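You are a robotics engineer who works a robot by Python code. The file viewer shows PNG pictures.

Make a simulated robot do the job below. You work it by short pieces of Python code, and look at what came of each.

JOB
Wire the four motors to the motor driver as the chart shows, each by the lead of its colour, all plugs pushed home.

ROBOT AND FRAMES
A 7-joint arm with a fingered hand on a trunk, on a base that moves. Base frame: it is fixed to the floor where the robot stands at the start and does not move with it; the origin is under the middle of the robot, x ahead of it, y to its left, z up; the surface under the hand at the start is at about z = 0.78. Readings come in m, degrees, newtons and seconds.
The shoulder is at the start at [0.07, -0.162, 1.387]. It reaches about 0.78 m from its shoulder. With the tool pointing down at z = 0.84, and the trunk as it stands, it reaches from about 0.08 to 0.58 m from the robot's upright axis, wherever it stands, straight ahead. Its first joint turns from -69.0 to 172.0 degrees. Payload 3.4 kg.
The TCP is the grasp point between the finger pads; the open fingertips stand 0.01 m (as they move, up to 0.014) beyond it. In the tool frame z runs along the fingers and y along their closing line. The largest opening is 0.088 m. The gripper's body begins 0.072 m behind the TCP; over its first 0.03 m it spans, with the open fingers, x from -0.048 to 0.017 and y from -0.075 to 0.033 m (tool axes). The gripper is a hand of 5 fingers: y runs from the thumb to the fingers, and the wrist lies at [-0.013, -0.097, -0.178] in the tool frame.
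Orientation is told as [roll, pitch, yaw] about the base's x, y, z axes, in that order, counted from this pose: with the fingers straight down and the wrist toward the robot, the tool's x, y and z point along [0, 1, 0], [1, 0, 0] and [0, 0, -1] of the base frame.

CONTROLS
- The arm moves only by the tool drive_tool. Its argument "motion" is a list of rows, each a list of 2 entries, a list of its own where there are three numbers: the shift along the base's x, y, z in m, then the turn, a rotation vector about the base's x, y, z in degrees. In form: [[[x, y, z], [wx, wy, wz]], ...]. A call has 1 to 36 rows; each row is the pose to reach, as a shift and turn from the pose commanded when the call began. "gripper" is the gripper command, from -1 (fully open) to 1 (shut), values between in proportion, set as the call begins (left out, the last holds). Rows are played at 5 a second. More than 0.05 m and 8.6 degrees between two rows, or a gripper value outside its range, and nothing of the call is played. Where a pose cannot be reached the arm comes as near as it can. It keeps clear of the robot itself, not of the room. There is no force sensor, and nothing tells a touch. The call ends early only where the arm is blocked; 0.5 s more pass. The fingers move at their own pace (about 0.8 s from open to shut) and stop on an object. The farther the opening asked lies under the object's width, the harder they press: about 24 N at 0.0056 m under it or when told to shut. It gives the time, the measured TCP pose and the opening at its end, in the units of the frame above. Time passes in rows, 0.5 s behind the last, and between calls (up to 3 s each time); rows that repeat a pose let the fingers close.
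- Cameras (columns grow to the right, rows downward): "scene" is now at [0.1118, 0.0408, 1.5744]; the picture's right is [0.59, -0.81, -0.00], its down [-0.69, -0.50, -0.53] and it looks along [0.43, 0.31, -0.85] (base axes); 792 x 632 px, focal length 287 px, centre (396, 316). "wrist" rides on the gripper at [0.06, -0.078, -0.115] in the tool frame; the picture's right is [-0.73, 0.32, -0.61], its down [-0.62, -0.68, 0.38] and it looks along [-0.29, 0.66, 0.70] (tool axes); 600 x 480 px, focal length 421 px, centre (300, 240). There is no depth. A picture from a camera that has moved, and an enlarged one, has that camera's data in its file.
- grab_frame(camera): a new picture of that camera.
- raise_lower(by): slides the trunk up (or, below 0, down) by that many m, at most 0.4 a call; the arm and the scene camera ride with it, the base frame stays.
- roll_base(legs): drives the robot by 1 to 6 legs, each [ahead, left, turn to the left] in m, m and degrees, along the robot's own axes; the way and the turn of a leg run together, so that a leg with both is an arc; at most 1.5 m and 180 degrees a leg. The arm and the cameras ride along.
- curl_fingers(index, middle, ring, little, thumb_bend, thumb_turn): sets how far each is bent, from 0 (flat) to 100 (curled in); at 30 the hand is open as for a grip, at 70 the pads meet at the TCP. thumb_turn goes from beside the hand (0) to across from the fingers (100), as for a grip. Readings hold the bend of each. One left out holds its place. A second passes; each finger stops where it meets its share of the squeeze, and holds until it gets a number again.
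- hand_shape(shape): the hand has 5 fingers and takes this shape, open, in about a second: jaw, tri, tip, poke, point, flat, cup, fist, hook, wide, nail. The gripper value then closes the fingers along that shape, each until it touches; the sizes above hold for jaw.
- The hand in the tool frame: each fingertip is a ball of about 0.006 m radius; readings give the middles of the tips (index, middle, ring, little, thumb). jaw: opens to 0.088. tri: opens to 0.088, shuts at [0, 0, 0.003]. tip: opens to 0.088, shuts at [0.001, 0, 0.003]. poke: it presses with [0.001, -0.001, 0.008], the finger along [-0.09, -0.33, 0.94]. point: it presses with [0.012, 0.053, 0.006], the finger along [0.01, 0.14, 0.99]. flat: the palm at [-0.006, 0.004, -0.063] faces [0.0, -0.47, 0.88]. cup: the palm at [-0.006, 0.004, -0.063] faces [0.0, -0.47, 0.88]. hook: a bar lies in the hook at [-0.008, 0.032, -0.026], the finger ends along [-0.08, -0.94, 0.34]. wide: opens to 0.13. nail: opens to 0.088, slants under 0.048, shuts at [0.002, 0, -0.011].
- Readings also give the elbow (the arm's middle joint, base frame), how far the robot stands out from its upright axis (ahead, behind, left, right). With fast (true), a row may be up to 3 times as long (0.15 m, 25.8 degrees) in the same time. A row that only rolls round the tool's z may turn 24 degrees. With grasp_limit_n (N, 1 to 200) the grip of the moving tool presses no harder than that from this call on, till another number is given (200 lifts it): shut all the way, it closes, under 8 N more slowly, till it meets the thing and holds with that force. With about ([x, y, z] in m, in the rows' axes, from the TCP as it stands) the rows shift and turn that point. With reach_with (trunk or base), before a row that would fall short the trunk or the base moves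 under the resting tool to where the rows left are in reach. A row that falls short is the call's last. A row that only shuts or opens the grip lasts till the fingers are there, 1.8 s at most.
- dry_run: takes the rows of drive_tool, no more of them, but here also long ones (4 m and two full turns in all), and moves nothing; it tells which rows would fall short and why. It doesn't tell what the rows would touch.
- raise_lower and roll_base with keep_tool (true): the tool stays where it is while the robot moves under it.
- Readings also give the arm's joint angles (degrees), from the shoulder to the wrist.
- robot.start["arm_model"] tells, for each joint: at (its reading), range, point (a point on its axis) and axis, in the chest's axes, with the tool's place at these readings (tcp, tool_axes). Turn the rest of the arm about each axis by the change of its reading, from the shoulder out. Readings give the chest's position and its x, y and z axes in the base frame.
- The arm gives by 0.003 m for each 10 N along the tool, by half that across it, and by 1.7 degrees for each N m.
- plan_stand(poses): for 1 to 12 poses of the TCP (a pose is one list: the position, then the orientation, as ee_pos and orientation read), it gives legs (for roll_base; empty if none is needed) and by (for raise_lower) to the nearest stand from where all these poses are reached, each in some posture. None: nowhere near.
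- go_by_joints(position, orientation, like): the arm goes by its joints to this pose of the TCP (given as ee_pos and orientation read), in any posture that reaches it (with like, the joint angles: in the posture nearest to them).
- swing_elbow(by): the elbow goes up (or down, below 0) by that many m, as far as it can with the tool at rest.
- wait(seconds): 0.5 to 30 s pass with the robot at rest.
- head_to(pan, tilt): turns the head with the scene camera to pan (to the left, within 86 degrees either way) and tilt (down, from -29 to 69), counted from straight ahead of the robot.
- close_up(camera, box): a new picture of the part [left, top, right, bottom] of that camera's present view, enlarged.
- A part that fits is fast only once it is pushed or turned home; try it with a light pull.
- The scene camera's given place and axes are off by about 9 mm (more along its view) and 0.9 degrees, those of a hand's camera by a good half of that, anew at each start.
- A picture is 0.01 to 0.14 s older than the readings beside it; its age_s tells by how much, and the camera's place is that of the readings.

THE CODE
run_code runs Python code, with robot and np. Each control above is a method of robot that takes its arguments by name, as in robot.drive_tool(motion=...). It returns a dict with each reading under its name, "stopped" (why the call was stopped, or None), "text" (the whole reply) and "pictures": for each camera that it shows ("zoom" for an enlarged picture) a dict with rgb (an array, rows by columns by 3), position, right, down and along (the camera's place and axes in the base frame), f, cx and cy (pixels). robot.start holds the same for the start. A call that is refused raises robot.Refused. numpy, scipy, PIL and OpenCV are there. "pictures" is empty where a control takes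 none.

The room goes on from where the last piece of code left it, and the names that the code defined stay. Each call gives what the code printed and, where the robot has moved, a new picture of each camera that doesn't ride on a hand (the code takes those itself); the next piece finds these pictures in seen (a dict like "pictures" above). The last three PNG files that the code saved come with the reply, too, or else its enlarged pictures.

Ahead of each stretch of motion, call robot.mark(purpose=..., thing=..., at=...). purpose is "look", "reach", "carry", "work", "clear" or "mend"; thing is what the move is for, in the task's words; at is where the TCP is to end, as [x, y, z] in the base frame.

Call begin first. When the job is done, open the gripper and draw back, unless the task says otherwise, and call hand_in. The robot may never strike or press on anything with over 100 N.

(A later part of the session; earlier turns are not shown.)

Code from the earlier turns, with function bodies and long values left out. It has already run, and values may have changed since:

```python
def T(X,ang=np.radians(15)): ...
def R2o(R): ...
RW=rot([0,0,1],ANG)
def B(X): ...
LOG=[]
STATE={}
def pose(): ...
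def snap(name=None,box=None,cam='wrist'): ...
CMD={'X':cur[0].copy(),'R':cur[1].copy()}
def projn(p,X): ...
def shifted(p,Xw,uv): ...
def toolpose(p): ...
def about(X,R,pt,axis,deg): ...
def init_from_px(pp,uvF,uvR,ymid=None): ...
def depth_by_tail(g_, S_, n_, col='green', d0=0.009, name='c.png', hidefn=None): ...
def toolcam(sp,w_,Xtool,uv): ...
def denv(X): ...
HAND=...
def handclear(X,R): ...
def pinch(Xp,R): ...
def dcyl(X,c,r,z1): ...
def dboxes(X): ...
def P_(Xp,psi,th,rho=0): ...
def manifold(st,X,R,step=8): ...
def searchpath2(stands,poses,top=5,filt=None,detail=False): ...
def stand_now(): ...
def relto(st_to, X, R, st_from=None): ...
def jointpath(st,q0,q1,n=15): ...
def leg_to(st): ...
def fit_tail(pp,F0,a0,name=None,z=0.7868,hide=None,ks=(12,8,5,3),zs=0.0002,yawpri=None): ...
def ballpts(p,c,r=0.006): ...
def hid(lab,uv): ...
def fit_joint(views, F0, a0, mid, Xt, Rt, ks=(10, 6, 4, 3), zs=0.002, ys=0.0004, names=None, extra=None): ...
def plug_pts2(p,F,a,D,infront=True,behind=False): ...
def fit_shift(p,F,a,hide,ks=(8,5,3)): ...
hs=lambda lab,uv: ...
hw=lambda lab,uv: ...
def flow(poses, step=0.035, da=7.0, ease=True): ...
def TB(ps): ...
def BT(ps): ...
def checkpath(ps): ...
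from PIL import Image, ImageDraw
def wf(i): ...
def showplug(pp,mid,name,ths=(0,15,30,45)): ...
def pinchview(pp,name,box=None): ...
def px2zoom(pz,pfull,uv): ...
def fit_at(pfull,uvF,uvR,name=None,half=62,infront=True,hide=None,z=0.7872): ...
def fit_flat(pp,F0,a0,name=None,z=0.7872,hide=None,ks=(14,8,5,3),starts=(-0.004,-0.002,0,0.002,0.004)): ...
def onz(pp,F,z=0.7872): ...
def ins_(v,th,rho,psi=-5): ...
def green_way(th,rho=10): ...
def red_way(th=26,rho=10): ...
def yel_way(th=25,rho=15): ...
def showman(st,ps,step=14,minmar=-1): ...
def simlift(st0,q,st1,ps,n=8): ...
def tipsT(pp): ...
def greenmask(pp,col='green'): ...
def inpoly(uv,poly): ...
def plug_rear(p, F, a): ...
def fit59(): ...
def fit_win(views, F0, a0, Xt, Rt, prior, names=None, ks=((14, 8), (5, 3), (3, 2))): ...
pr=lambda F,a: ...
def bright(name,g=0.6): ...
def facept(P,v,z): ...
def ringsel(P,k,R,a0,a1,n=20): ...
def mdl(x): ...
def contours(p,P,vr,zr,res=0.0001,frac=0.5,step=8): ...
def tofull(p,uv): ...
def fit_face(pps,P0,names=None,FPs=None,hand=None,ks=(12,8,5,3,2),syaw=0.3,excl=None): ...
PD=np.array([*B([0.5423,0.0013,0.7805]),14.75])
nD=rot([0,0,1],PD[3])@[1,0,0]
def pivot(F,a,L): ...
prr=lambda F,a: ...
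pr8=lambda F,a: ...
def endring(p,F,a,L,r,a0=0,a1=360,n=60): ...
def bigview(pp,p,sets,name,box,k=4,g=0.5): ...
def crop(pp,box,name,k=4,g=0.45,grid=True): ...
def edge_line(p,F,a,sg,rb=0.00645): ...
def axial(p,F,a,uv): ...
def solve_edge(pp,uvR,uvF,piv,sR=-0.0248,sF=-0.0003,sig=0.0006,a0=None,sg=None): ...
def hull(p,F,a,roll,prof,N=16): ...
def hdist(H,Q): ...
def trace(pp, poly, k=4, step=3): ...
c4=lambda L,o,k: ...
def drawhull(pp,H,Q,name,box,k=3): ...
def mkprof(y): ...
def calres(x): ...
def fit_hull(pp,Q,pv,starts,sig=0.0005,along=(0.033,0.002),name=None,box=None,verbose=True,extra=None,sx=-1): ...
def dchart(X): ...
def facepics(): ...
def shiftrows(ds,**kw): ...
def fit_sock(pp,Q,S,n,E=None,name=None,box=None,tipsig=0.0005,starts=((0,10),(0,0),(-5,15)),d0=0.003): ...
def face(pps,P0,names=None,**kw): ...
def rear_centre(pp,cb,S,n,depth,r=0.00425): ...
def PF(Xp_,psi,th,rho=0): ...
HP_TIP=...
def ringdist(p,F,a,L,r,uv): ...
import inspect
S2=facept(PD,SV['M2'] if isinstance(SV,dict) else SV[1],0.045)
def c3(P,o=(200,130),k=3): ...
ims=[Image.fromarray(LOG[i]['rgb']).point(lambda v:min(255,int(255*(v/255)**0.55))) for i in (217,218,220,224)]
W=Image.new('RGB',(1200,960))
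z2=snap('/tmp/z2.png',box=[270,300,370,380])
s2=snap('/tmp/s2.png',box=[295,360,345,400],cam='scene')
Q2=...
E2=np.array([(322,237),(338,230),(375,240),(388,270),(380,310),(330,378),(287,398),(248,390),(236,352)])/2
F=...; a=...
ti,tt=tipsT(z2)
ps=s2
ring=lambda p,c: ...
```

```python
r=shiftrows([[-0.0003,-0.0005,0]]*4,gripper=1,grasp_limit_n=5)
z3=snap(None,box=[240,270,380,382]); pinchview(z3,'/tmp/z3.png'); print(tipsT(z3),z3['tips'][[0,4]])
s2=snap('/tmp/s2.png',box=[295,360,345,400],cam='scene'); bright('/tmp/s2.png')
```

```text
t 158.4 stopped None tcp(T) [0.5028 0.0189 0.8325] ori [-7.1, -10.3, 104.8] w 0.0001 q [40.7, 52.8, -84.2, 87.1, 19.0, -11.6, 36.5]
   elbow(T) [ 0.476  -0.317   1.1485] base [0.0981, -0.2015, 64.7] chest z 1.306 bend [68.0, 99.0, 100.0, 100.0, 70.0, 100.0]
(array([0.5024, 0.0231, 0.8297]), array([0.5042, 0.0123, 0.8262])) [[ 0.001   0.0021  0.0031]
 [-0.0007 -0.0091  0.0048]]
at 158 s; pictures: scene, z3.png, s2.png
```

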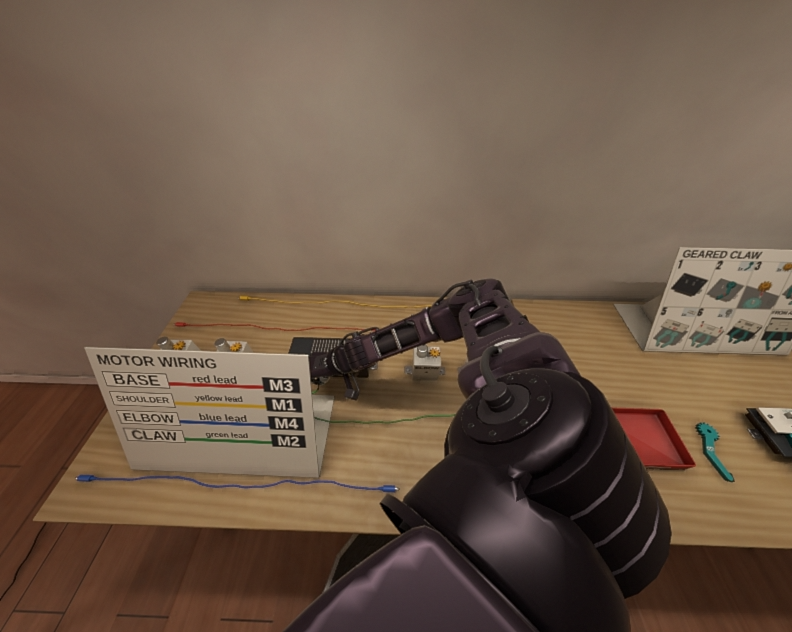

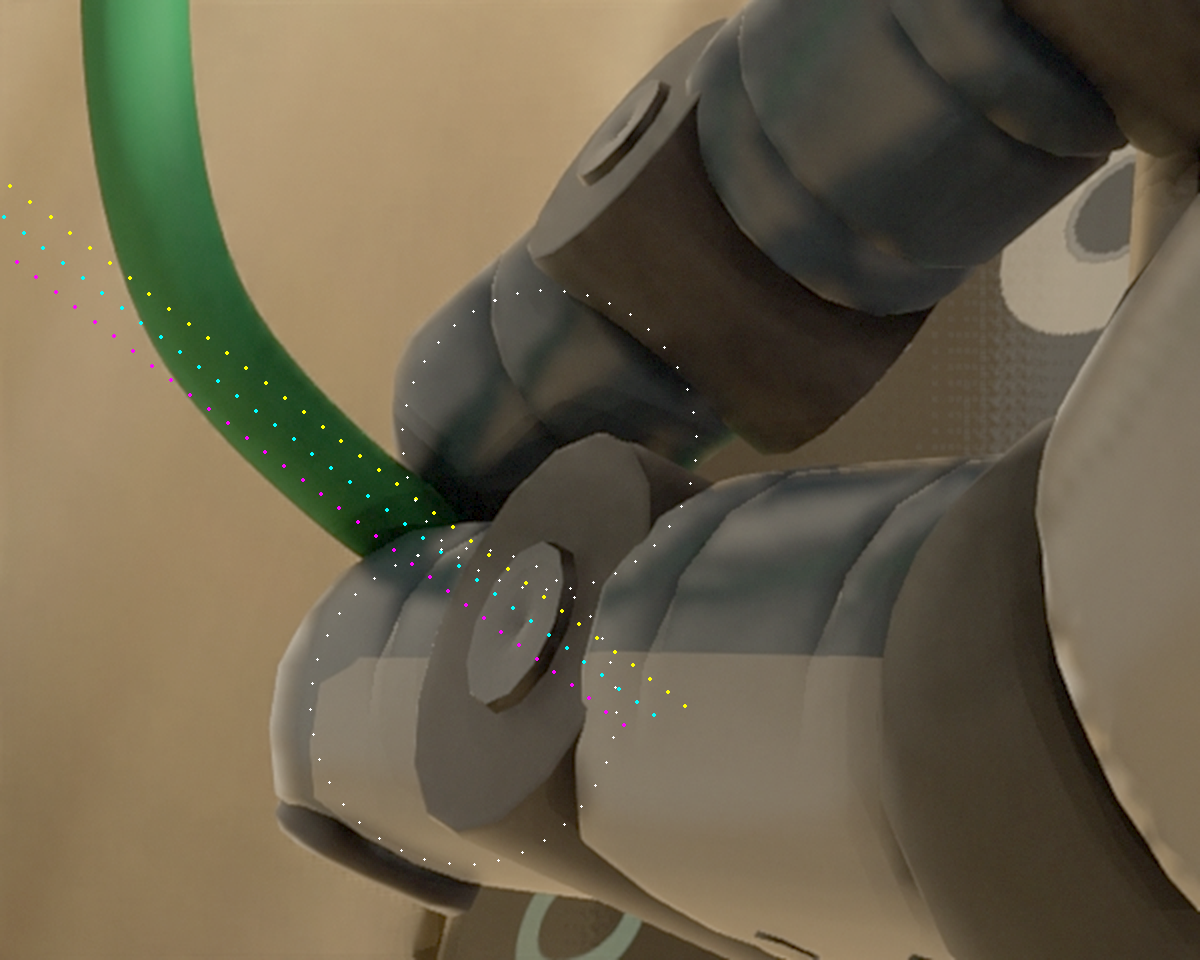

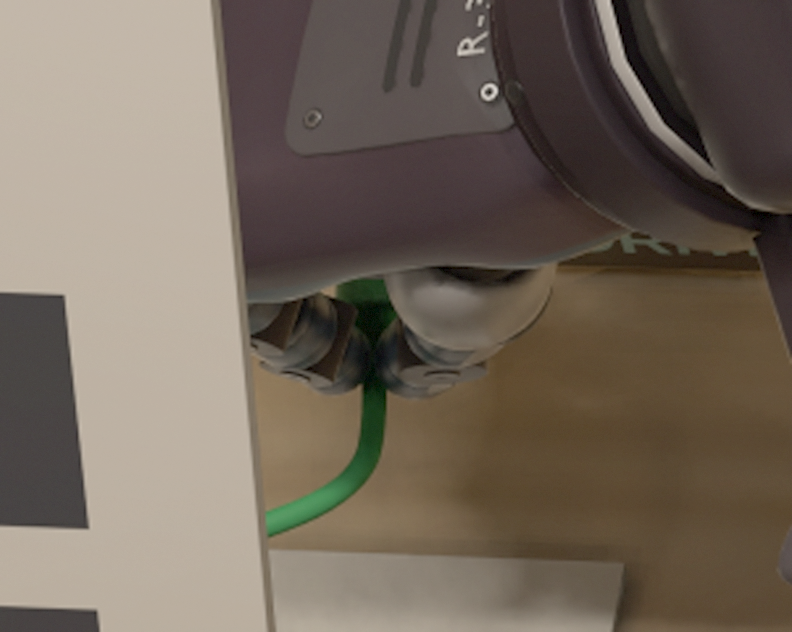

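```python
robot.mark(purpose='work',thing='green lead\'s plug into M2',at=[float(x) for x in B([0.516,0.026,0.831])])
r=shiftrows([[0.0008,0.003,-0.0004],[0.002,0.0058,-0.0008],[0.0035,0.0068,-0.001],[0.005,0.0068,-0.001],[0.0065,0.0068,-0.001],[0.008,0.0068,-0.001]])
z3=snap(None,box=[240,270,380,382]); pinchview(z3,'/tmp/z3.png'); print(tipsT(z3),z3['tips'][[0,4]])
s2=snap('/tmp/s2.png',box=[295,355,345,395],cam='scene'); bright('/tmp/s2.png')
```

```text
t 159.9 stopped None tcp(T) [0.5081 0.0273 0.833 ] ori [-6.9, -10.3, 105.0] w 0.0001 q [43.1, 51.7, -86.7, 84.6, 21.0, -10.1, 36.1]
   elbow(T) [ 0.477  -0.3086  1.1495] base [0.0981, -0.2015, 64.7] chest z 1.3064 bend [71.0, 100.0, 100.0, 100.0, 70.0, 100.0]
(array([0.507 , 0.0279, 0.8301]), array([0.5073, 0.0218, 0.8281])) [[ 0.0019 -0.0004  0.0021]
 [ 0.0017 -0.0067  0.0031]]
at 160 s; pictures: scene, z3.png, s2.png
```

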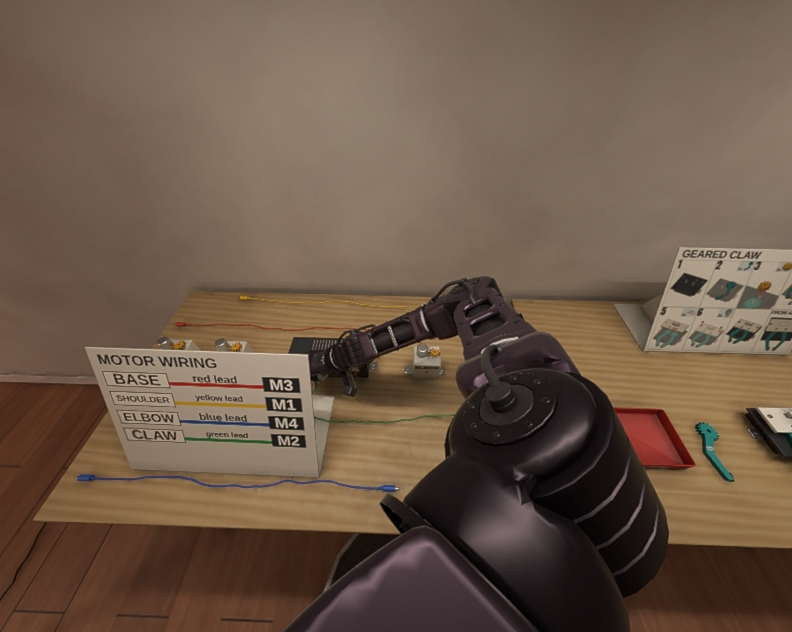

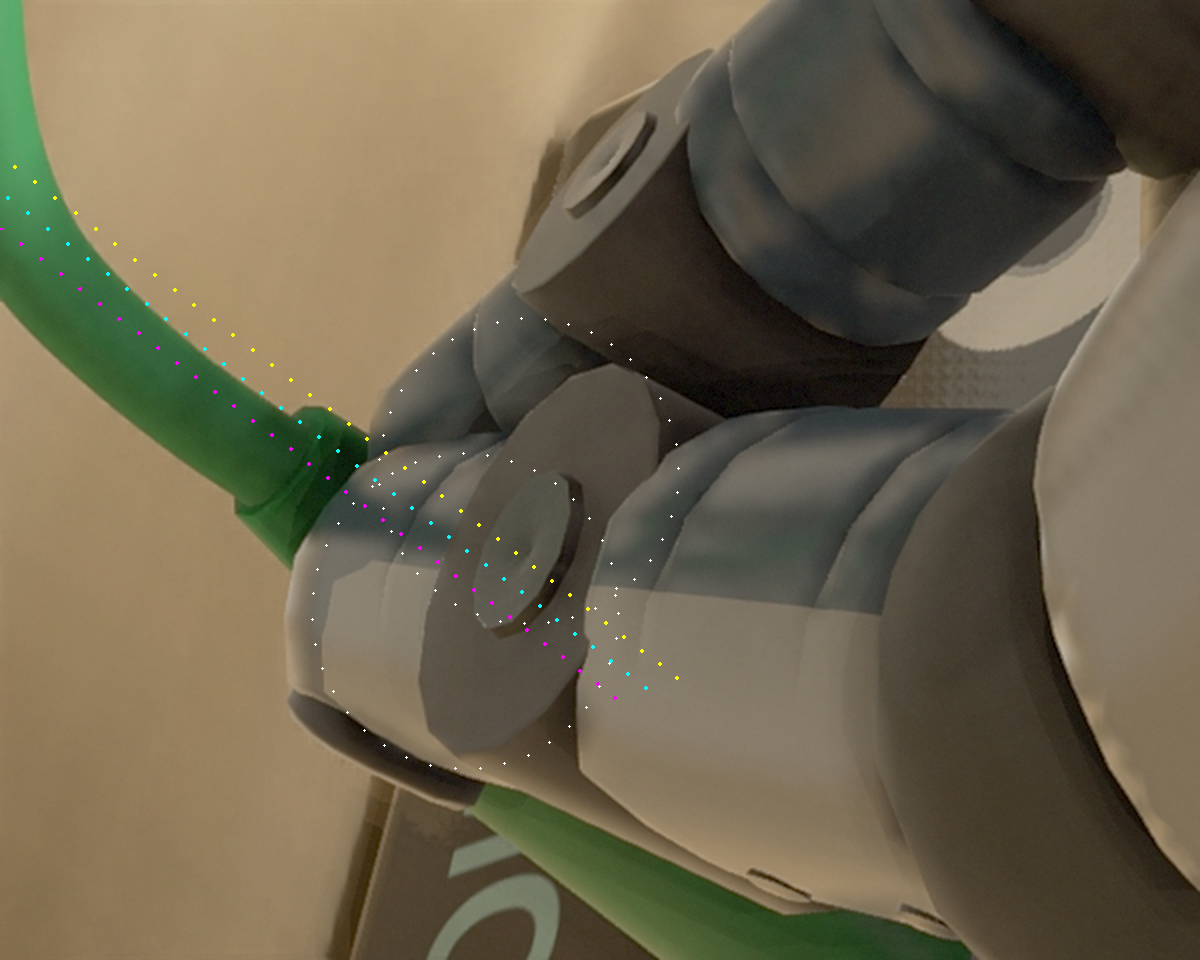

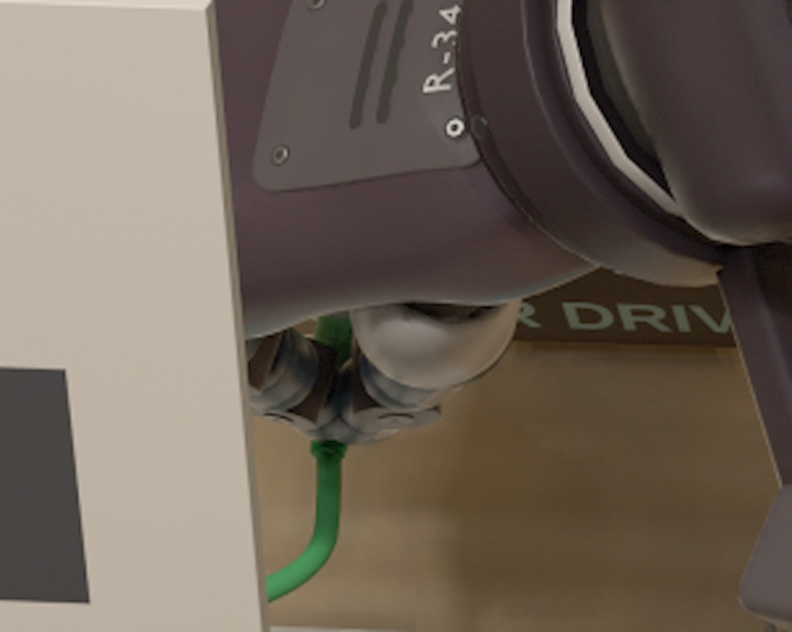

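```python
z4=snap(None,box=[230,290,400,426])
Image.fromarray(z4['rgb']).point(lambda v:min(255,int(255*(v/255)**0.5))).resize((1200,960),Image.BICUBIC).save('/tmp/z4.png')
z5=snap(None,box=[270,360,390,456])
Image.fromarray(z5['rgb']).point(lambda v:min(255,int(255*(v/255)**0.5))).resize((1200,960),Image.BICUBIC).save('/tmp/z5.png')
print(T(CMD['X']),T(pose()[0]))
```

```text
[0.511  0.0279 0.8313] [0.5081 0.0273 0.833 ]
at 160 s; pictures: z4.png, z5.png
```

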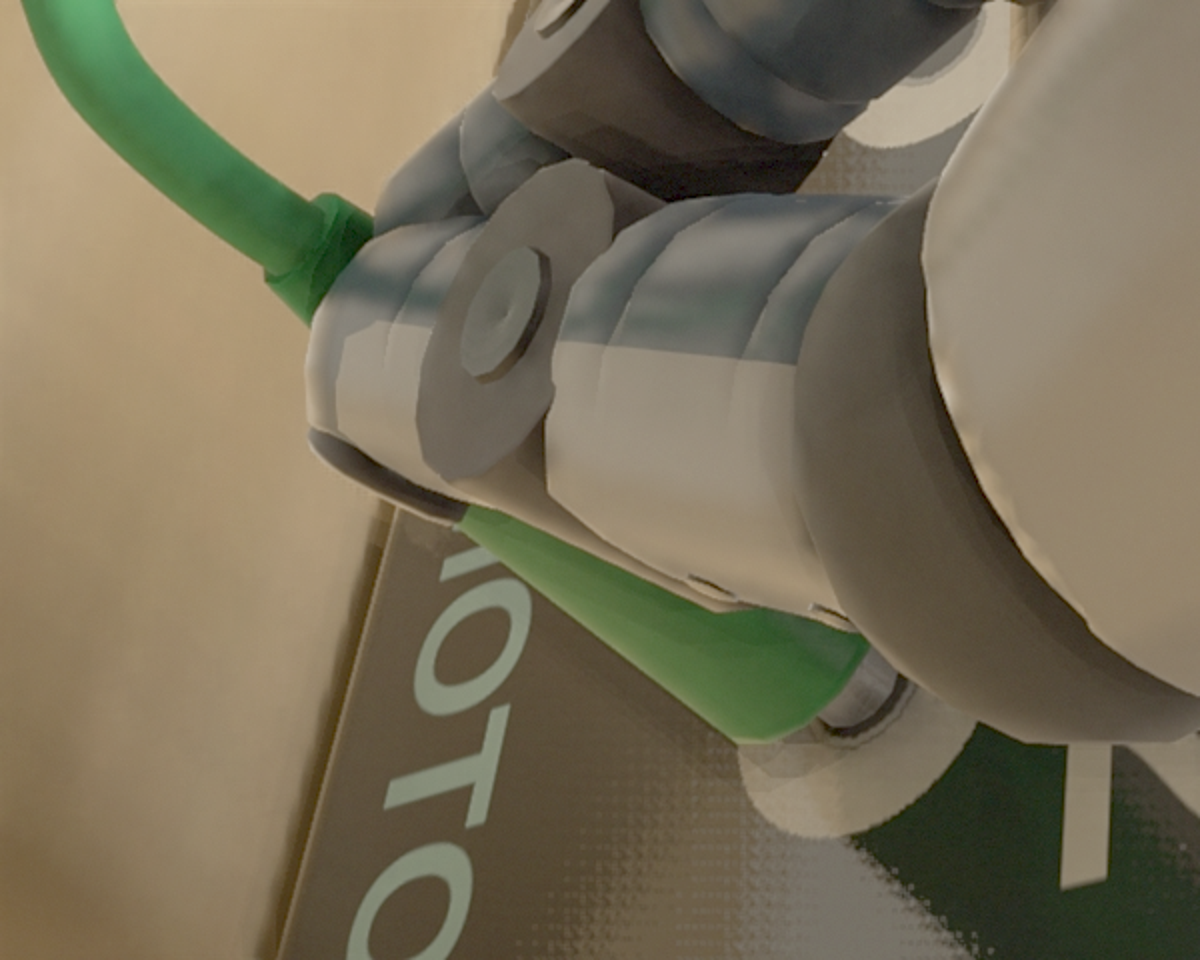

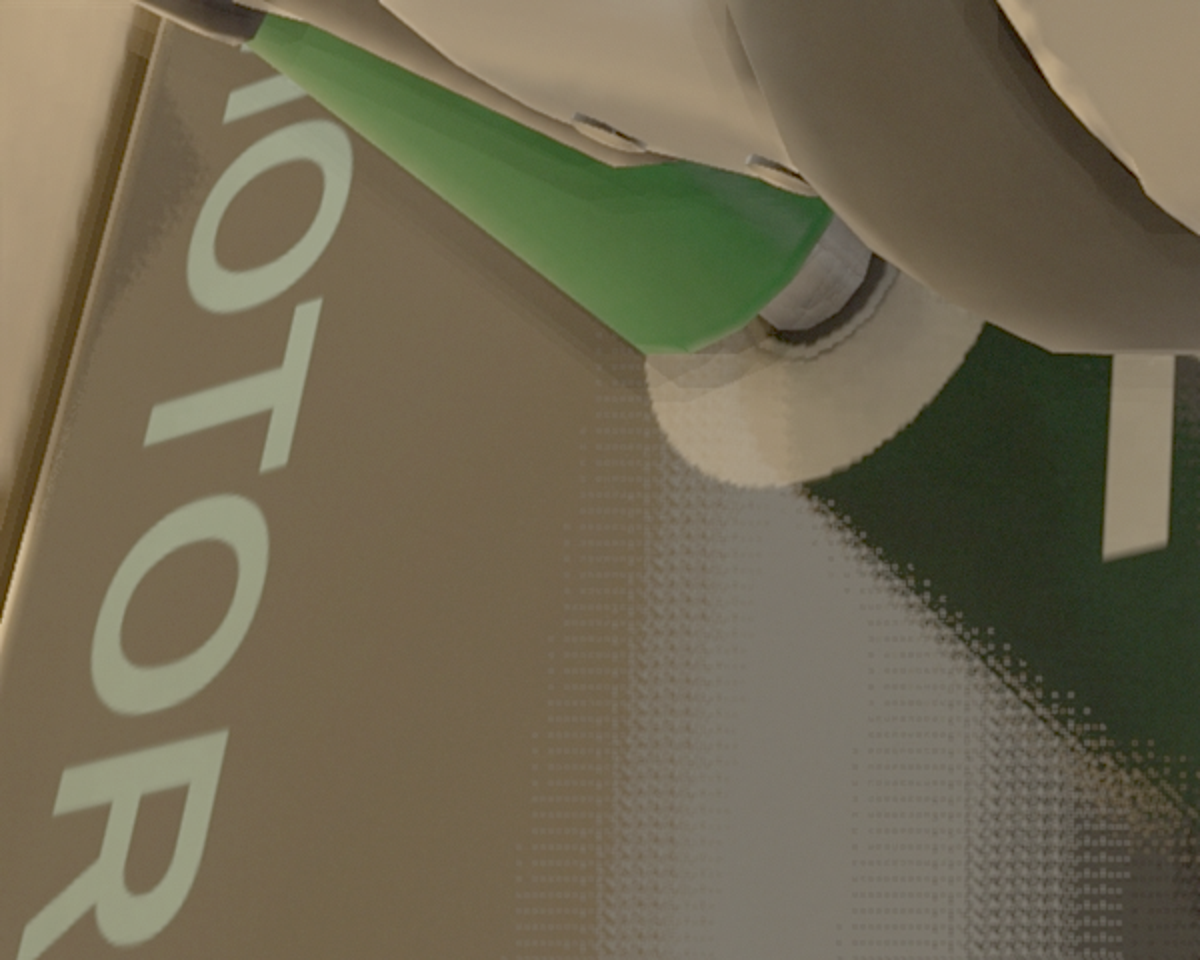

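```python
fp=facepics()
Pn=face(fp,PD,['/tmp/f0.png','/tmp/f1.png'],hand=HP_TIP)
S2n=facept(Pn,0.024,0.045); print(T(S2n))
Q4=np.vstack([trace(z4,np.array(L)/2,k=3) for L in ([(465,529),(736,739)],[(742,742),(775,741),(815,715),(850,680),(866,650)])])
E4=np.array([(313,200),(325,193),(340,200),(335,235),(305,270),(270,282),(264,268)])/2
for S_ in (S2,S2n):
    F,a=fit_sock(z4,Q4,S_,nD,E4,tipsig=0.0005,name='/tmp/a4.png',box=[100,70,520,420],starts=((0,10),(0,0),(8,-6)))
    print('rear',T(F-0.026*a),'boot6',T(F-0.032*a))
print(tipsT(z4))
```

```text
face [0.5418 0.0016 0.7813] 14.84 n [58, 201, 14] med 0.36 sd mm [0.04 0.05 0.05]
[0.5418 0.0256 0.8263]
cost 3.30 tip depth/left/up mm [1.8 0.4 0.8] yaw/pitch [2.5 0.7]
cost 3.32 tip depth/left/up mm [1.7 0.4 0.8] yaw/pitch [2.6 0.6]
cost 3.32 tip depth/left/up mm [1.7 0.4 0.8] yaw/pitch [2.6 0.6]
rear [0.5092 0.0243 0.8258] boot6 [0.5032 0.024  0.8258]
cost 2.91 tip depth/left/up mm [ 2.1 -0.1  0.2] yaw/pitch [2.6 0.6]
cost 2.91 tip depth/left/up mm [ 2.1 -0.1  0.2] yaw/pitch [2.6 0.6]
cost 2.91 tip depth/left/up mm [ 2.1 -0.1  0.2] yaw/pitch [2.6 0.6]
rear [0.509  0.024  0.8261] boot6 [0.503  0.0238 0.826 ]
(array([0.507 , 0.0279, 0.8301]), array([0.5073, 0.0218, 0.8281]))
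at 160 s; pictures: f0.png, f1.png, a4.png
```

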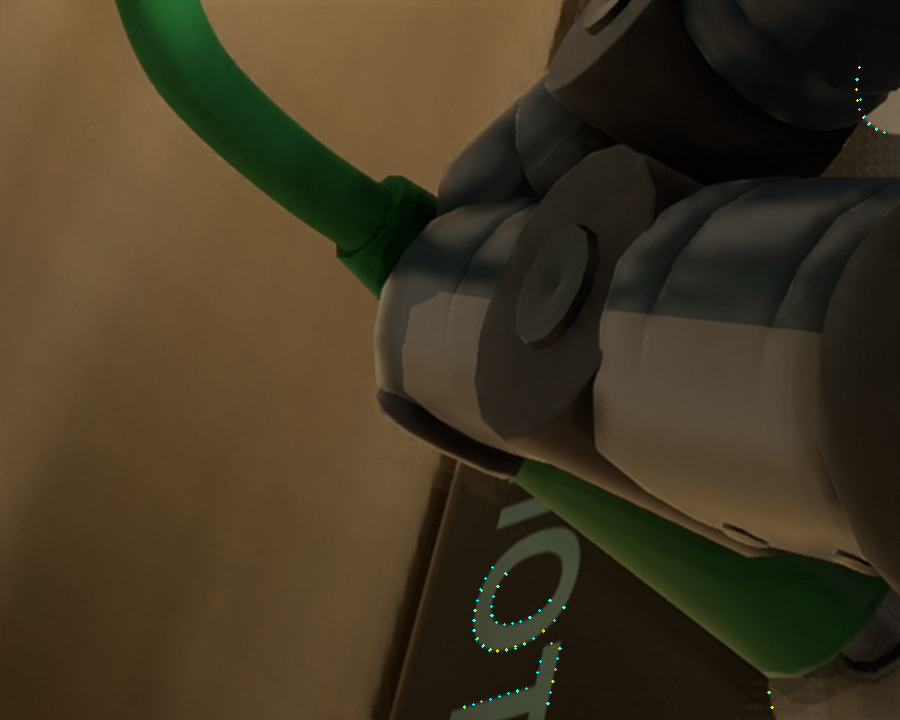

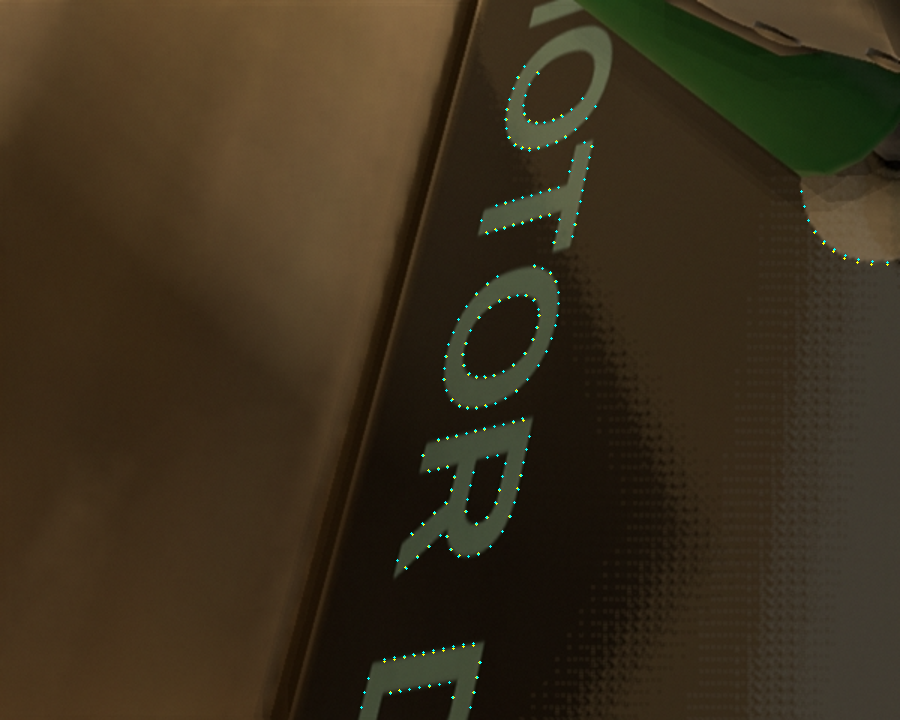

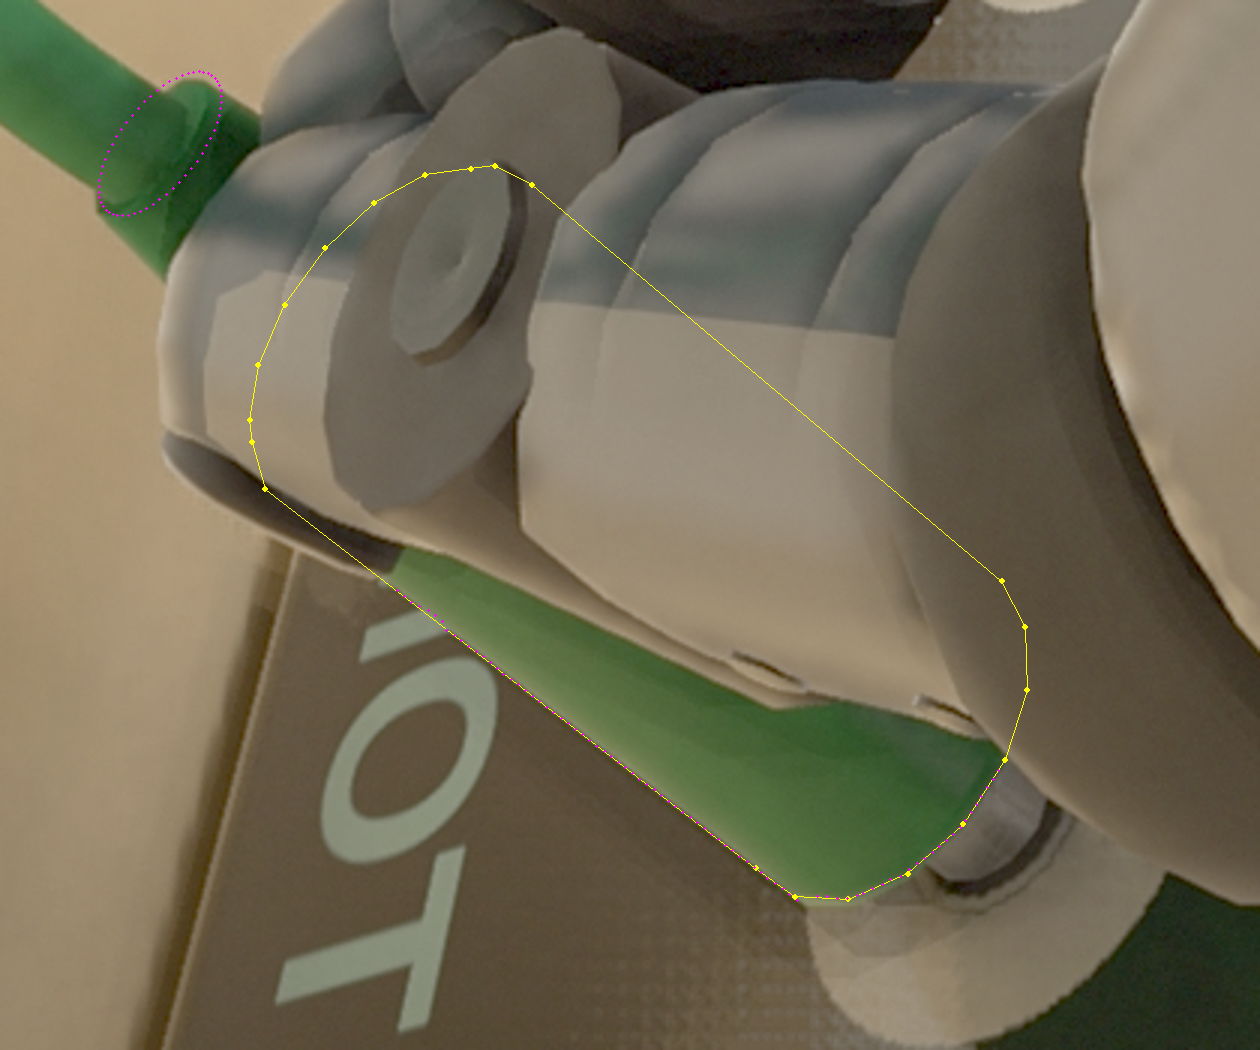

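```python
r=shiftrows([[0.0012,0,-0.0008],[0.0024,0,-0.0014],[0.0036,0,-0.0018]])
z4=snap(None,box=[230,290,400,426]); print(tipsT(z4),z4['tips'][[0,4]],T(CMD['X']))
Image.fromarray(z4['rgb']).point(lambda v:min(255,int(255*(v/255)**0.5))).resize((1200,960),Image.BICUBIC).save('/tmp/z4.png')
```

```text
t 161.0 stopped None tcp(T) [0.5093 0.0266 0.831 ] ori [-6.9, -10.2, 105.0] w 0.0001 q [43.7, 51.5, -87.5, 83.7, 21.4, -9.1, 35.9]
   elbow(T) [ 0.479  -0.3018  1.153 ] base [0.0981, -0.2015, 64.7] chest z 1.3059 bend [71.0, 99.0, 100.0, 100.0, 70.0, 100.0]
(array([0.5084, 0.0287, 0.8272]), array([0.5089, 0.0225, 0.8266])) [[ 0.0024  0.0008  0.0035]
 [ 0.0019 -0.0055  0.0031]] [0.5146 0.0279 0.8295]
at 161 s; pictures: scene, z4.png
```

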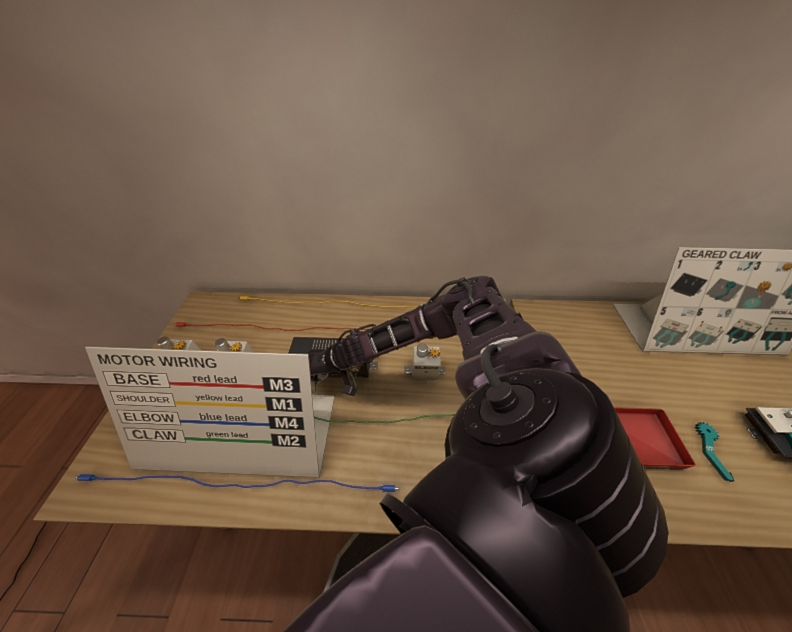

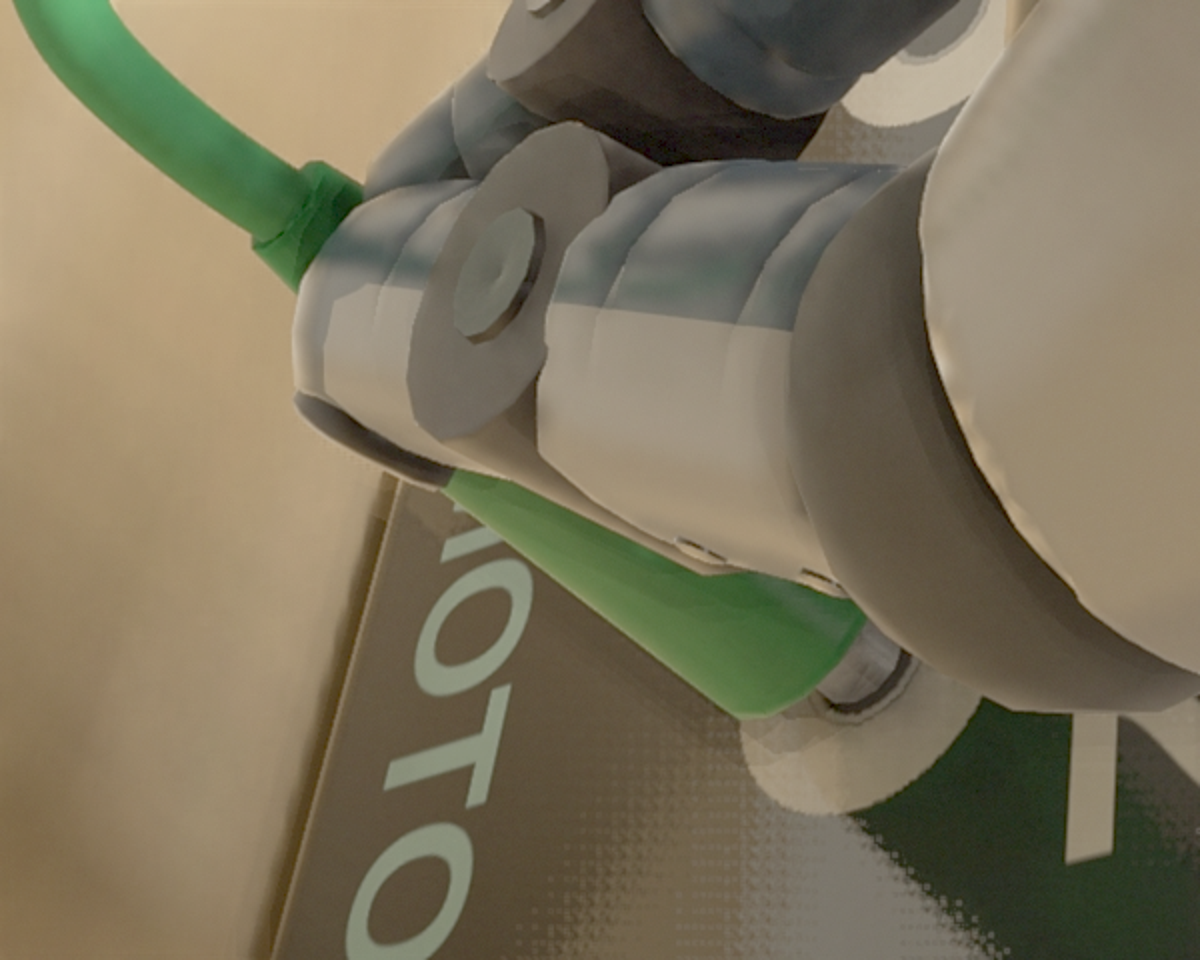

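```python
X,R=pose(); print(handclear(X,R)); print(STATE['fingertips'])
for t in STATE['fingertips']: print(T(X+R@np.array(t)))
print(HAND)
w0=snap('/tmp/w0.png'); bright('/tmp/w0.png')
s2=snap('/tmp/s2.png',box=[280,330,380,410],cam='scene'); bright('/tmp/s2.png')
fp=facepics(); Pn=face(fp,PD,None,hand=HP_TIP)
```

```text
{'cam': 4, 'bar': 14, 'little': 52, 'palm': 25, 'fing': 42}
[[0.0024, 0.0008, 0.0035], [-0.0079, -0.0021, -0.0471], [-0.0205, -0.0045, -0.0533], [-0.0311, -0.0051, -0.0564], [0.0019, -0.0055, 0.0031]]
[0.5074 0.028  0.8274]
[0.5115 0.0161 0.8776]
[0.5233 0.0123 0.8847]
[0.5334 0.011  0.8889]
[0.5078 0.0218 0.8268]
{'cam': [(array([ 0.051 , -0.0926, -0.1251]), 0.003), (array([ 0.051 , -0.0753, -0.1085]), 0.003), (array([ 0.051 , -0.0857, -0.1323]), 0.003), (array([ 0.051 , -0.0683, -0.1157]), 0.003), (array([ 0.051 , -0.0787, -0.1395]), 0.003), (array([ 0.051 , -0.0614, -0.1229]), 0.003), (array([ 0.061 , -0.0926, -0.1251]), 0.003), (array([ 0.061 , -0.0753, -0.1085]), 0.003), (array([ 0.061 , -0.0857, -0.1323]), 0.003), (array([ 0.061 , -0.0683, -0.1157]), 0.003), (array([ 0.061 , -0.0787, -0.1395]), 0.003), (array([ 0.061 , -0.0614, -0.1229]), 0.003), (array([ 0.071 , -0.0926, -0.1251]), 0.003), (array([ 0.071 , -0.0753, -0.1085]), 0.003), (array([ 0.071 , -0.0857, -0.1323]), 0.003), (array([ 0.071 , -0.0683, -0.1157]), 0.003), (array([ 0.071 , -0.0787, -0.1395]), 0.003), (array([ 0.071 , -0.0614, -0.1229]), 0.003)], 'bar': [(array([ 0.0467, -0.0787, -0.1185]), 0.008), (array([ 0.031 , -0.0814, -0.1277]), 0.008)], 'little': [([-0.034, 0.011, -0.034], 0.0065), ([-0.037, 0.02, -0.05], 0.008), ([-0.033, -0.003, -0.043], 0.006), ([-0.024, 0.006, -0.029], 0.007)], 'palm': [([-0.035, 0.012, -0.07], 0.014), ([-0.033, -0.02, -0.09], 0.015), ([0.005, 0.025, -0.06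], 0.012), ([-0.02, 0.028, -0.062], 0.012), ([0.002, -0.035, -0.06], 0.018), ([-0.013, -0.055, -0.12], 0.04), ([-0.013, -0.075, -0.15], 0.042)], 'fing': [([0.004, 0.034, -0.028], 0.008), ([0.001, -0.036, -0.02], 0.009), ([0.003, 0.02, -0.018], 0.008)]}
face [0.5421 0.0012 0.7808] 14.81 n [62, 200, 12] med 0.37 sd mm [0.04 0.05 0.05]
at 161 s; pictures: w0.png, s2.png
```

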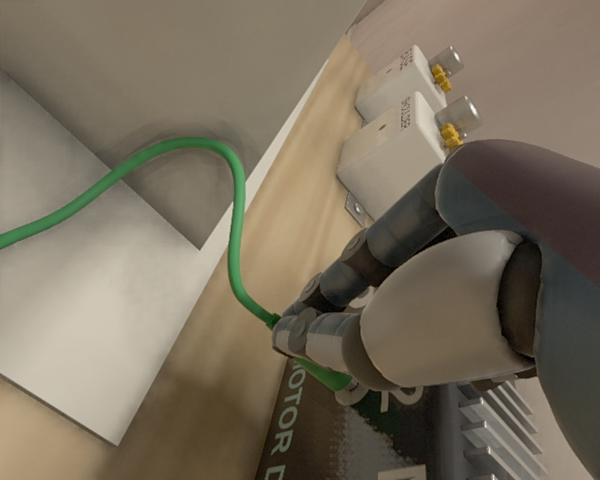

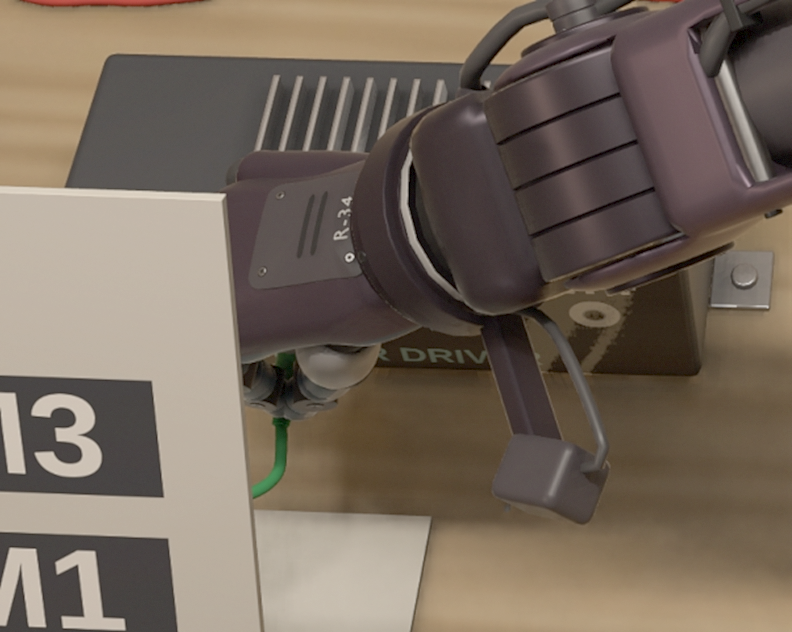

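```python
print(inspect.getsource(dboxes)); 
try: print(BOXES)
except Exception as e: print(e)
Xt,Rt=toolpose(w0); print(T(Xt)); RT=RW.T@Rt if np.allclose(T(RW@np.array([1,0,0.])),[1,0,0],atol=1e-3) else RW@Rt
print(RT); print(handclear(T(Xt),RT))
for p_,r_ in HAND['little']+HAND['palm']: print(p_,T(Xt+Rt@np.array(p_)),r_)
w1=snap('/tmp/w1.png',box=[400,330,588,480]); bright('/tmp/w1.png',0.5)
```

```text
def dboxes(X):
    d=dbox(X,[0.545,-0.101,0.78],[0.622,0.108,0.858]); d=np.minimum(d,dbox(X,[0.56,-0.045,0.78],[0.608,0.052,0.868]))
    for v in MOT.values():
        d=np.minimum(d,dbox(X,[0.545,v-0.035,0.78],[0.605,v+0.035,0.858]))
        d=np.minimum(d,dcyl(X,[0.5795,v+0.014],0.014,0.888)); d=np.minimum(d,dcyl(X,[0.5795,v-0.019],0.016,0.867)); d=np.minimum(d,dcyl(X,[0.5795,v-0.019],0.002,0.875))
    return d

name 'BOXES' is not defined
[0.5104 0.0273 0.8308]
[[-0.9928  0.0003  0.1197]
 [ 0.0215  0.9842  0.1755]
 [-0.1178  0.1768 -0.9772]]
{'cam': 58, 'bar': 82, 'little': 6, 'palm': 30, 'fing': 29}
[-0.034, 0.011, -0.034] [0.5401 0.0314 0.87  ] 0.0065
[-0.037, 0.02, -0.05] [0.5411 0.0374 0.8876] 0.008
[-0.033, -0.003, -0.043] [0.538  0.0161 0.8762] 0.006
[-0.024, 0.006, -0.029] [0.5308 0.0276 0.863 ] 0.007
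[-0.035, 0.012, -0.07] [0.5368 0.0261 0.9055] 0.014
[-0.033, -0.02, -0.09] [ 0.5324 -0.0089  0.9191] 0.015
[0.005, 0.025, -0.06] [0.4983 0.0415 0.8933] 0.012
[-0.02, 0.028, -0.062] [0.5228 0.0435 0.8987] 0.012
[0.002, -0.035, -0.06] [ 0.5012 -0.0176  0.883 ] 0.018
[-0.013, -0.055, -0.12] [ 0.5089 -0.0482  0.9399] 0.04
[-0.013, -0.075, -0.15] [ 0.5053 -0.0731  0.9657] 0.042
at 161 s; pictures: w1.png
```

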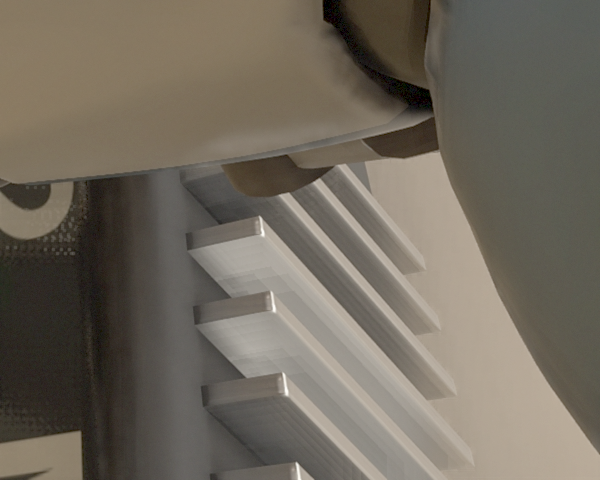

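```python
last=None
for i,pp in enumerate(LOG):
    key=tuple(np.round(pp['tcp'],5))+tuple(pp['tips'].ravel())
    if key==last: continue
    last=key
    t=T(pp['tcp'])
    if t[2]<0.86 and 0.47<t[0]<0.56:
        print(i,t,np.round(R2o(pp['R']),1),'idx',(pp['tips'][0]*1000).round(1),'th',(pp['tips'][4]*1000).round(1),'lit',(pp['tips'][3]*1000).round(1),'ring',(pp['tips'][2]*1000).round(1))
```

```text
49 [ 0.5029 -0.4114  0.8158] [ -5.2   0.  -75.6] idx [  2.5   7.7 -10.5] th [  2.1 -13.5 -11. ] lit [-31.3  -4.8 -57.8] ring [-20.2  -3.5 -54.2]
52 [ 0.5221 -0.4111  0.8136] [ -5.1   0.  -75.6] idx [  2.5   7.7 -10.5] th [  0.8 -14.4 -10.4] lit [-31.3  -4.8 -57.8] ring [-20.2  -3.5 -54.2]
55 [ 0.5275 -0.4106  0.8176] [ -5.1   0.  -75.6] idx [  2.5   7.7 -10.5] th [  1.5 -10.9 -11.8] lit [-31.5  -5.2 -59.4] ring [-20.8  -3.3 -55.2]
59 [ 0.509  -0.4099  0.8171] [ -5.1  -0.1 -75.6] idx [ 2.8  7.  -9.9] th [  2.9 -12.7 -10.9] lit [-31.7  -4.5 -57.5] ring [-21.2  -4.2 -54.2]
62 [ 0.5216 -0.4095  0.8175] [ -5.2  -0.1 -75.6] idx [  2.4   7.9 -10.1] th [  2.9 -12.7 -10.9] lit [-31.7  -4.5 -57.5] ring [-21.2  -4.2 -54.2]
64 [ 0.5252 -0.4098  0.8188] [ -5.2  -0.1 -75.7] idx [  2.4   7.9 -10.1] th [  2.  -13.3 -11. ] lit [-31.7  -4.5 -57.5] ring [-21.2  -4.2 -54.2]
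66 [ 0.5248 -0.4088  0.8189] [ -5.1  -0.1 -75.7] idx [  2.4   7.9 -10.1] th [  2.  -13.3 -11. ] lit [-31.7  -4.5 -57.5] ring [-21.2  -4.2 -54.2]
68 [ 0.5244 -0.4068  0.8162] [ -5.2  -0.2 -75.8] idx [  3.    7.8 -11.1] th [  2.9 -12.5 -11.1] lit [-31.7  -4.5 -57.5] ring [-21.2  -4.2 -54.2]
70 [ 0.5308 -0.4086  0.8169] [ 18.8   0.1 -75.5] idx [  3.    7.8 -11.1] th [  2.7 -13.1 -11.5] lit [-31.7  -4.5 -57.5] ring [-21.2  -4.2 -54.2]
73 [ 0.4955 -0.4059  0.7812] [  8.    0.1 -75.1] idx [  2.9   7.7 -10.4] th [  2.7 -13.1 -11.5] lit [-31.7  -4.5 -57.5] ring [-21.2  -4.2 -54.2]
75 [ 0.4961 -0.4064  0.7802] [  8.    0.1 -75.1] idx [ 2.3 16.2 -9.7] th [  0.5 -19.2 -11. ] lit [-31.7  -4.5 -57.5] ring [-21.2  -4.2 -54.2]
78 [ 0.4743 -0.399   0.7796] [ -0.2   0.1 -93.1] idx [  1.3  17.6 -10.3] th [  0.5 -19.2 -11. ] lit [-31.   -6.2 -51.9] ring [-20.2  -5.6 -47.4]
81 [ 0.4747 -0.3997  0.7755] [  -0.1   -0.1 -103. ] idx [  3.4   1.4 -11. ] th [  1.2 -11.5 -11.2] lit [-30.2  -5.8 -56.8] ring [-20.8  -6.2 -51.6]
82 [ 0.4766 -0.4099  0.8159] [  0.   -0.1 -75.7] idx [  3.4   1.4 -11. ] th [  1.2 -11.5 -11.2] lit [-30.1  -5.1 -57.7] ring [-20.7  -5.3 -53.1]
86 [ 0.4992 -0.4128  0.8174] [ -0.1  -0.1 -75.8] idx [  3.4   1.4 -11. ] th [  1.2 -11.5 -11.2] lit [-30.1  -5.1 -57.7] ring [-20.7  -5.3 -53.1]
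88 [ 0.5052 -0.4139  0.816 ] [  0.1  -0.1 -75.9] idx [  3.4   1.4 -11. ] th [  1.3 -11.7 -11.1] lit [-30.1  -5.1 -57.7] ring [-20.7  -5.3 -53.1]
90 [ 0.5078 -0.4114  0.816 ] [  0.   -0.2 -75.9] idx [  3.3   2.8 -10.8] th [  1.3 -11.7 -11.1] lit [-30.1  -5.1 -57.7] ring [-20.7  -5.3 -53.1]
92 [ 0.5121 -0.4124  0.8159] [ -0.2  -0.3 -75.9] idx [  3.3   2.8 -10.8] th [  1.3 -11.7 -11.1] lit [-30.1  -5.1 -57.7] ring [-20.7  -5.3 -53.1]
95 [ 0.5139 -0.4125  0.8157] [  0.   -0.3 -76.1] idx [  3.3   2.8 -10.8] th [ -0.2 -12.  -11.3] lit [-30.1  -5.1 -57.7] ring [-20.7  -5.3 -53.1]
160 [ 0.4894 -0.0279  0.8274] [-27.2 -12.2  98.2] idx [ 2.9  5.2 -9.9] th [  1.5 -10.1 -10.5] lit [-31.   -5.9 -56. ] ring [-20.5  -4.8 -51.4]
173 [0.4986 0.0302 0.8181] [-26.  -13.9  99.2] idx [ 2.9  5.2 -9.9] th [  1.5 -10.1 -10.5] lit [-31.   -5.9 -56. ] ring [-20.5  -4.8 -51.4]
177 [0.4901 0.019  0.8207] [-27.1 -14.1 103. ] idx [ 2.9  5.2 -9.9] th [  2.5  -8.9 -11.3] lit [-29.6  -5.9 -57. ] ring [-22.   -4.4 -52.1]
181 [0.5062 0.028  0.821 ] [-34.  -14.2 101.5] idx [ 2.9  5.2 -9.9] th [  2.5  -8.9 -11.3] lit [-31.4  -6.3 -55.5] ring [-21.7  -5.2 -50.9]
186 [0.5096 0.0281 0.8217] [-33.9 -14.3 101.5] idx [ 2.9  5.2 -9.9] th [  2.5  -8.9 -11.3] lit [-31.4  -6.3 -55.5] ring [-21.7  -5.2 -50.9]
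190 [0.5178 0.0275 0.822 ] [-34.  -14.3 101.5] idx [  4.6   1.9 -11.8] th [  2.   -7.  -13.6] lit [-31.2  -4.5 -58.2] ring [-21.4  -4.1 -54.5]
198 [0.5104 0.0274 0.8078] [-24.2 -10.4 103.9] idx [ 1.6 18.5 -9.8] th [  1.9 -19.2 -12.1] lit [-31.1  -7.1 -52.6] ring [-21.9  -5.9 -47.1]
202 [0.5083 0.0272 0.8112] [-24.3 -10.4 103.9] idx [ 1.6 18.5 -9.8] th [  1.9 -19.2 -12.1] lit [-31.1  -7.1 -52.6] ring [-21.9  -5.9 -47.1]
205 [0.5081 0.0268 0.8117] [-24.3 -10.4 103.9] idx [  3.4   1.9 -11.2] th [  1.7  -6.3 -10.6] lit [-30.1  -7.1 -55.9] ring [-21.3  -6.2 -50.4]
210 [0.5174 0.0285 0.8096] [-24.3 -10.5 103.9] idx [  3.4   1.9 -11.2] th [  1.7  -6.3 -10.6] lit [-31.2  -4.6 -59.1] ring [-21.   -4.3 -53.3]
214 [0.517  0.0281 0.809 ] [-24.3 -10.4 103.9] idx [ 0.4 48.6  1.3] th [  0.9 -48.4   1.8] lit [-30.6  -5.8 -54.4] ring [-20.9  -6.4 -46.3]
217 [0.5014 0.0227 0.8228] [-12.   -9.8 105.2] idx [ 0.4 12.1  2.9] th [  0.  -16.1   2.1] lit [-30.3  -7.  -51.6] ring [-20.9  -6.4 -46.3]
218 [0.4997 0.0248 0.8213] [-12.   -9.8 105.2] idx [2.  5.1 3. ] th [ 0.  -8.1  2.1] lit [-30.3  -7.  -51.6] ring [-20.9  -6.4 -46.3]
220 [0.5101 0.026  0.8177] [-12.   -9.8 105.2] idx [1.4 7.5 2.7] th [ 0.2 -9.1  3.2] lit [-30.3  -7.4 -52.4] ring [-21.4  -6.  -46.8]
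224 [0.5034 0.0239 0.8248] [ -7.1 -10.3 104.8] idx [ 0.  15.5  3.1] th [  0.3 -17.    3.1] lit [-30.3  -7.4 -52.4] ring [-21.4  -6.  -46.8]
233 [0.5032 0.0193 0.8328] [ -7.1 -10.3 104.8] idx [ 0.  15.5  3.1] th [  0.3 -17.    3.1] lit [-30.3  -7.4 -52.4] ring [-21.4  -6.  -46.8]
235 [0.5028 0.0189 0.8325] [ -7.1 -10.3 104.8] idx [1.  2.1 3.1] th [-0.7 -9.1  4.8] lit [-30.6  -6.1 -56.6] ring [-21.1  -5.6 -52.7]
237 [0.5081 0.0273 0.833 ] [ -6.9 -10.3 105. ] idx [ 1.9 -0.4  2.1] th [ 1.7 -6.7  3.1] lit [-31.   -5.4 -58.8] ring [-20.3  -4.3 -54.6]
244 [0.5093 0.0266 0.831 ] [ -6.9 -10.2 105. ] idx [2.4 0.8 3.5] th [ 1.9 -5.5  3.1] lit [-31.1  -5.1 -56.4] ring [-20.5  -4.5 -53.3]
at 161 s; pictures: none, as the robot has not moved
```

```python
def gam(rgb,g=0.5): return Image.fromarray(rgb).point(lambda v:min(255,int(255*(v/255)**g)))
z6=snap(None,box=[315,360,385,416]); gam(z6['rgb']).resize((1200,960),Image.BICUBIC).save('/tmp/z6.png')
idx=list(range(86,98))
W=Image.new('RGB',(1600,960))
for k,i in enumerate(idx):
    im=gam(LOG[i]['rgb']).resize((400,320)); ImageDraw.Draw(im).text((5,5),str(i)+' '+str(T(LOG[i]['tcp'])),fill='yellow'); W.paste(im,((k%4)*400,(k//4)*320))
W.save('/tmp/m.png')
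```

```text
at 161 s; pictures: z6.png, m.png
```

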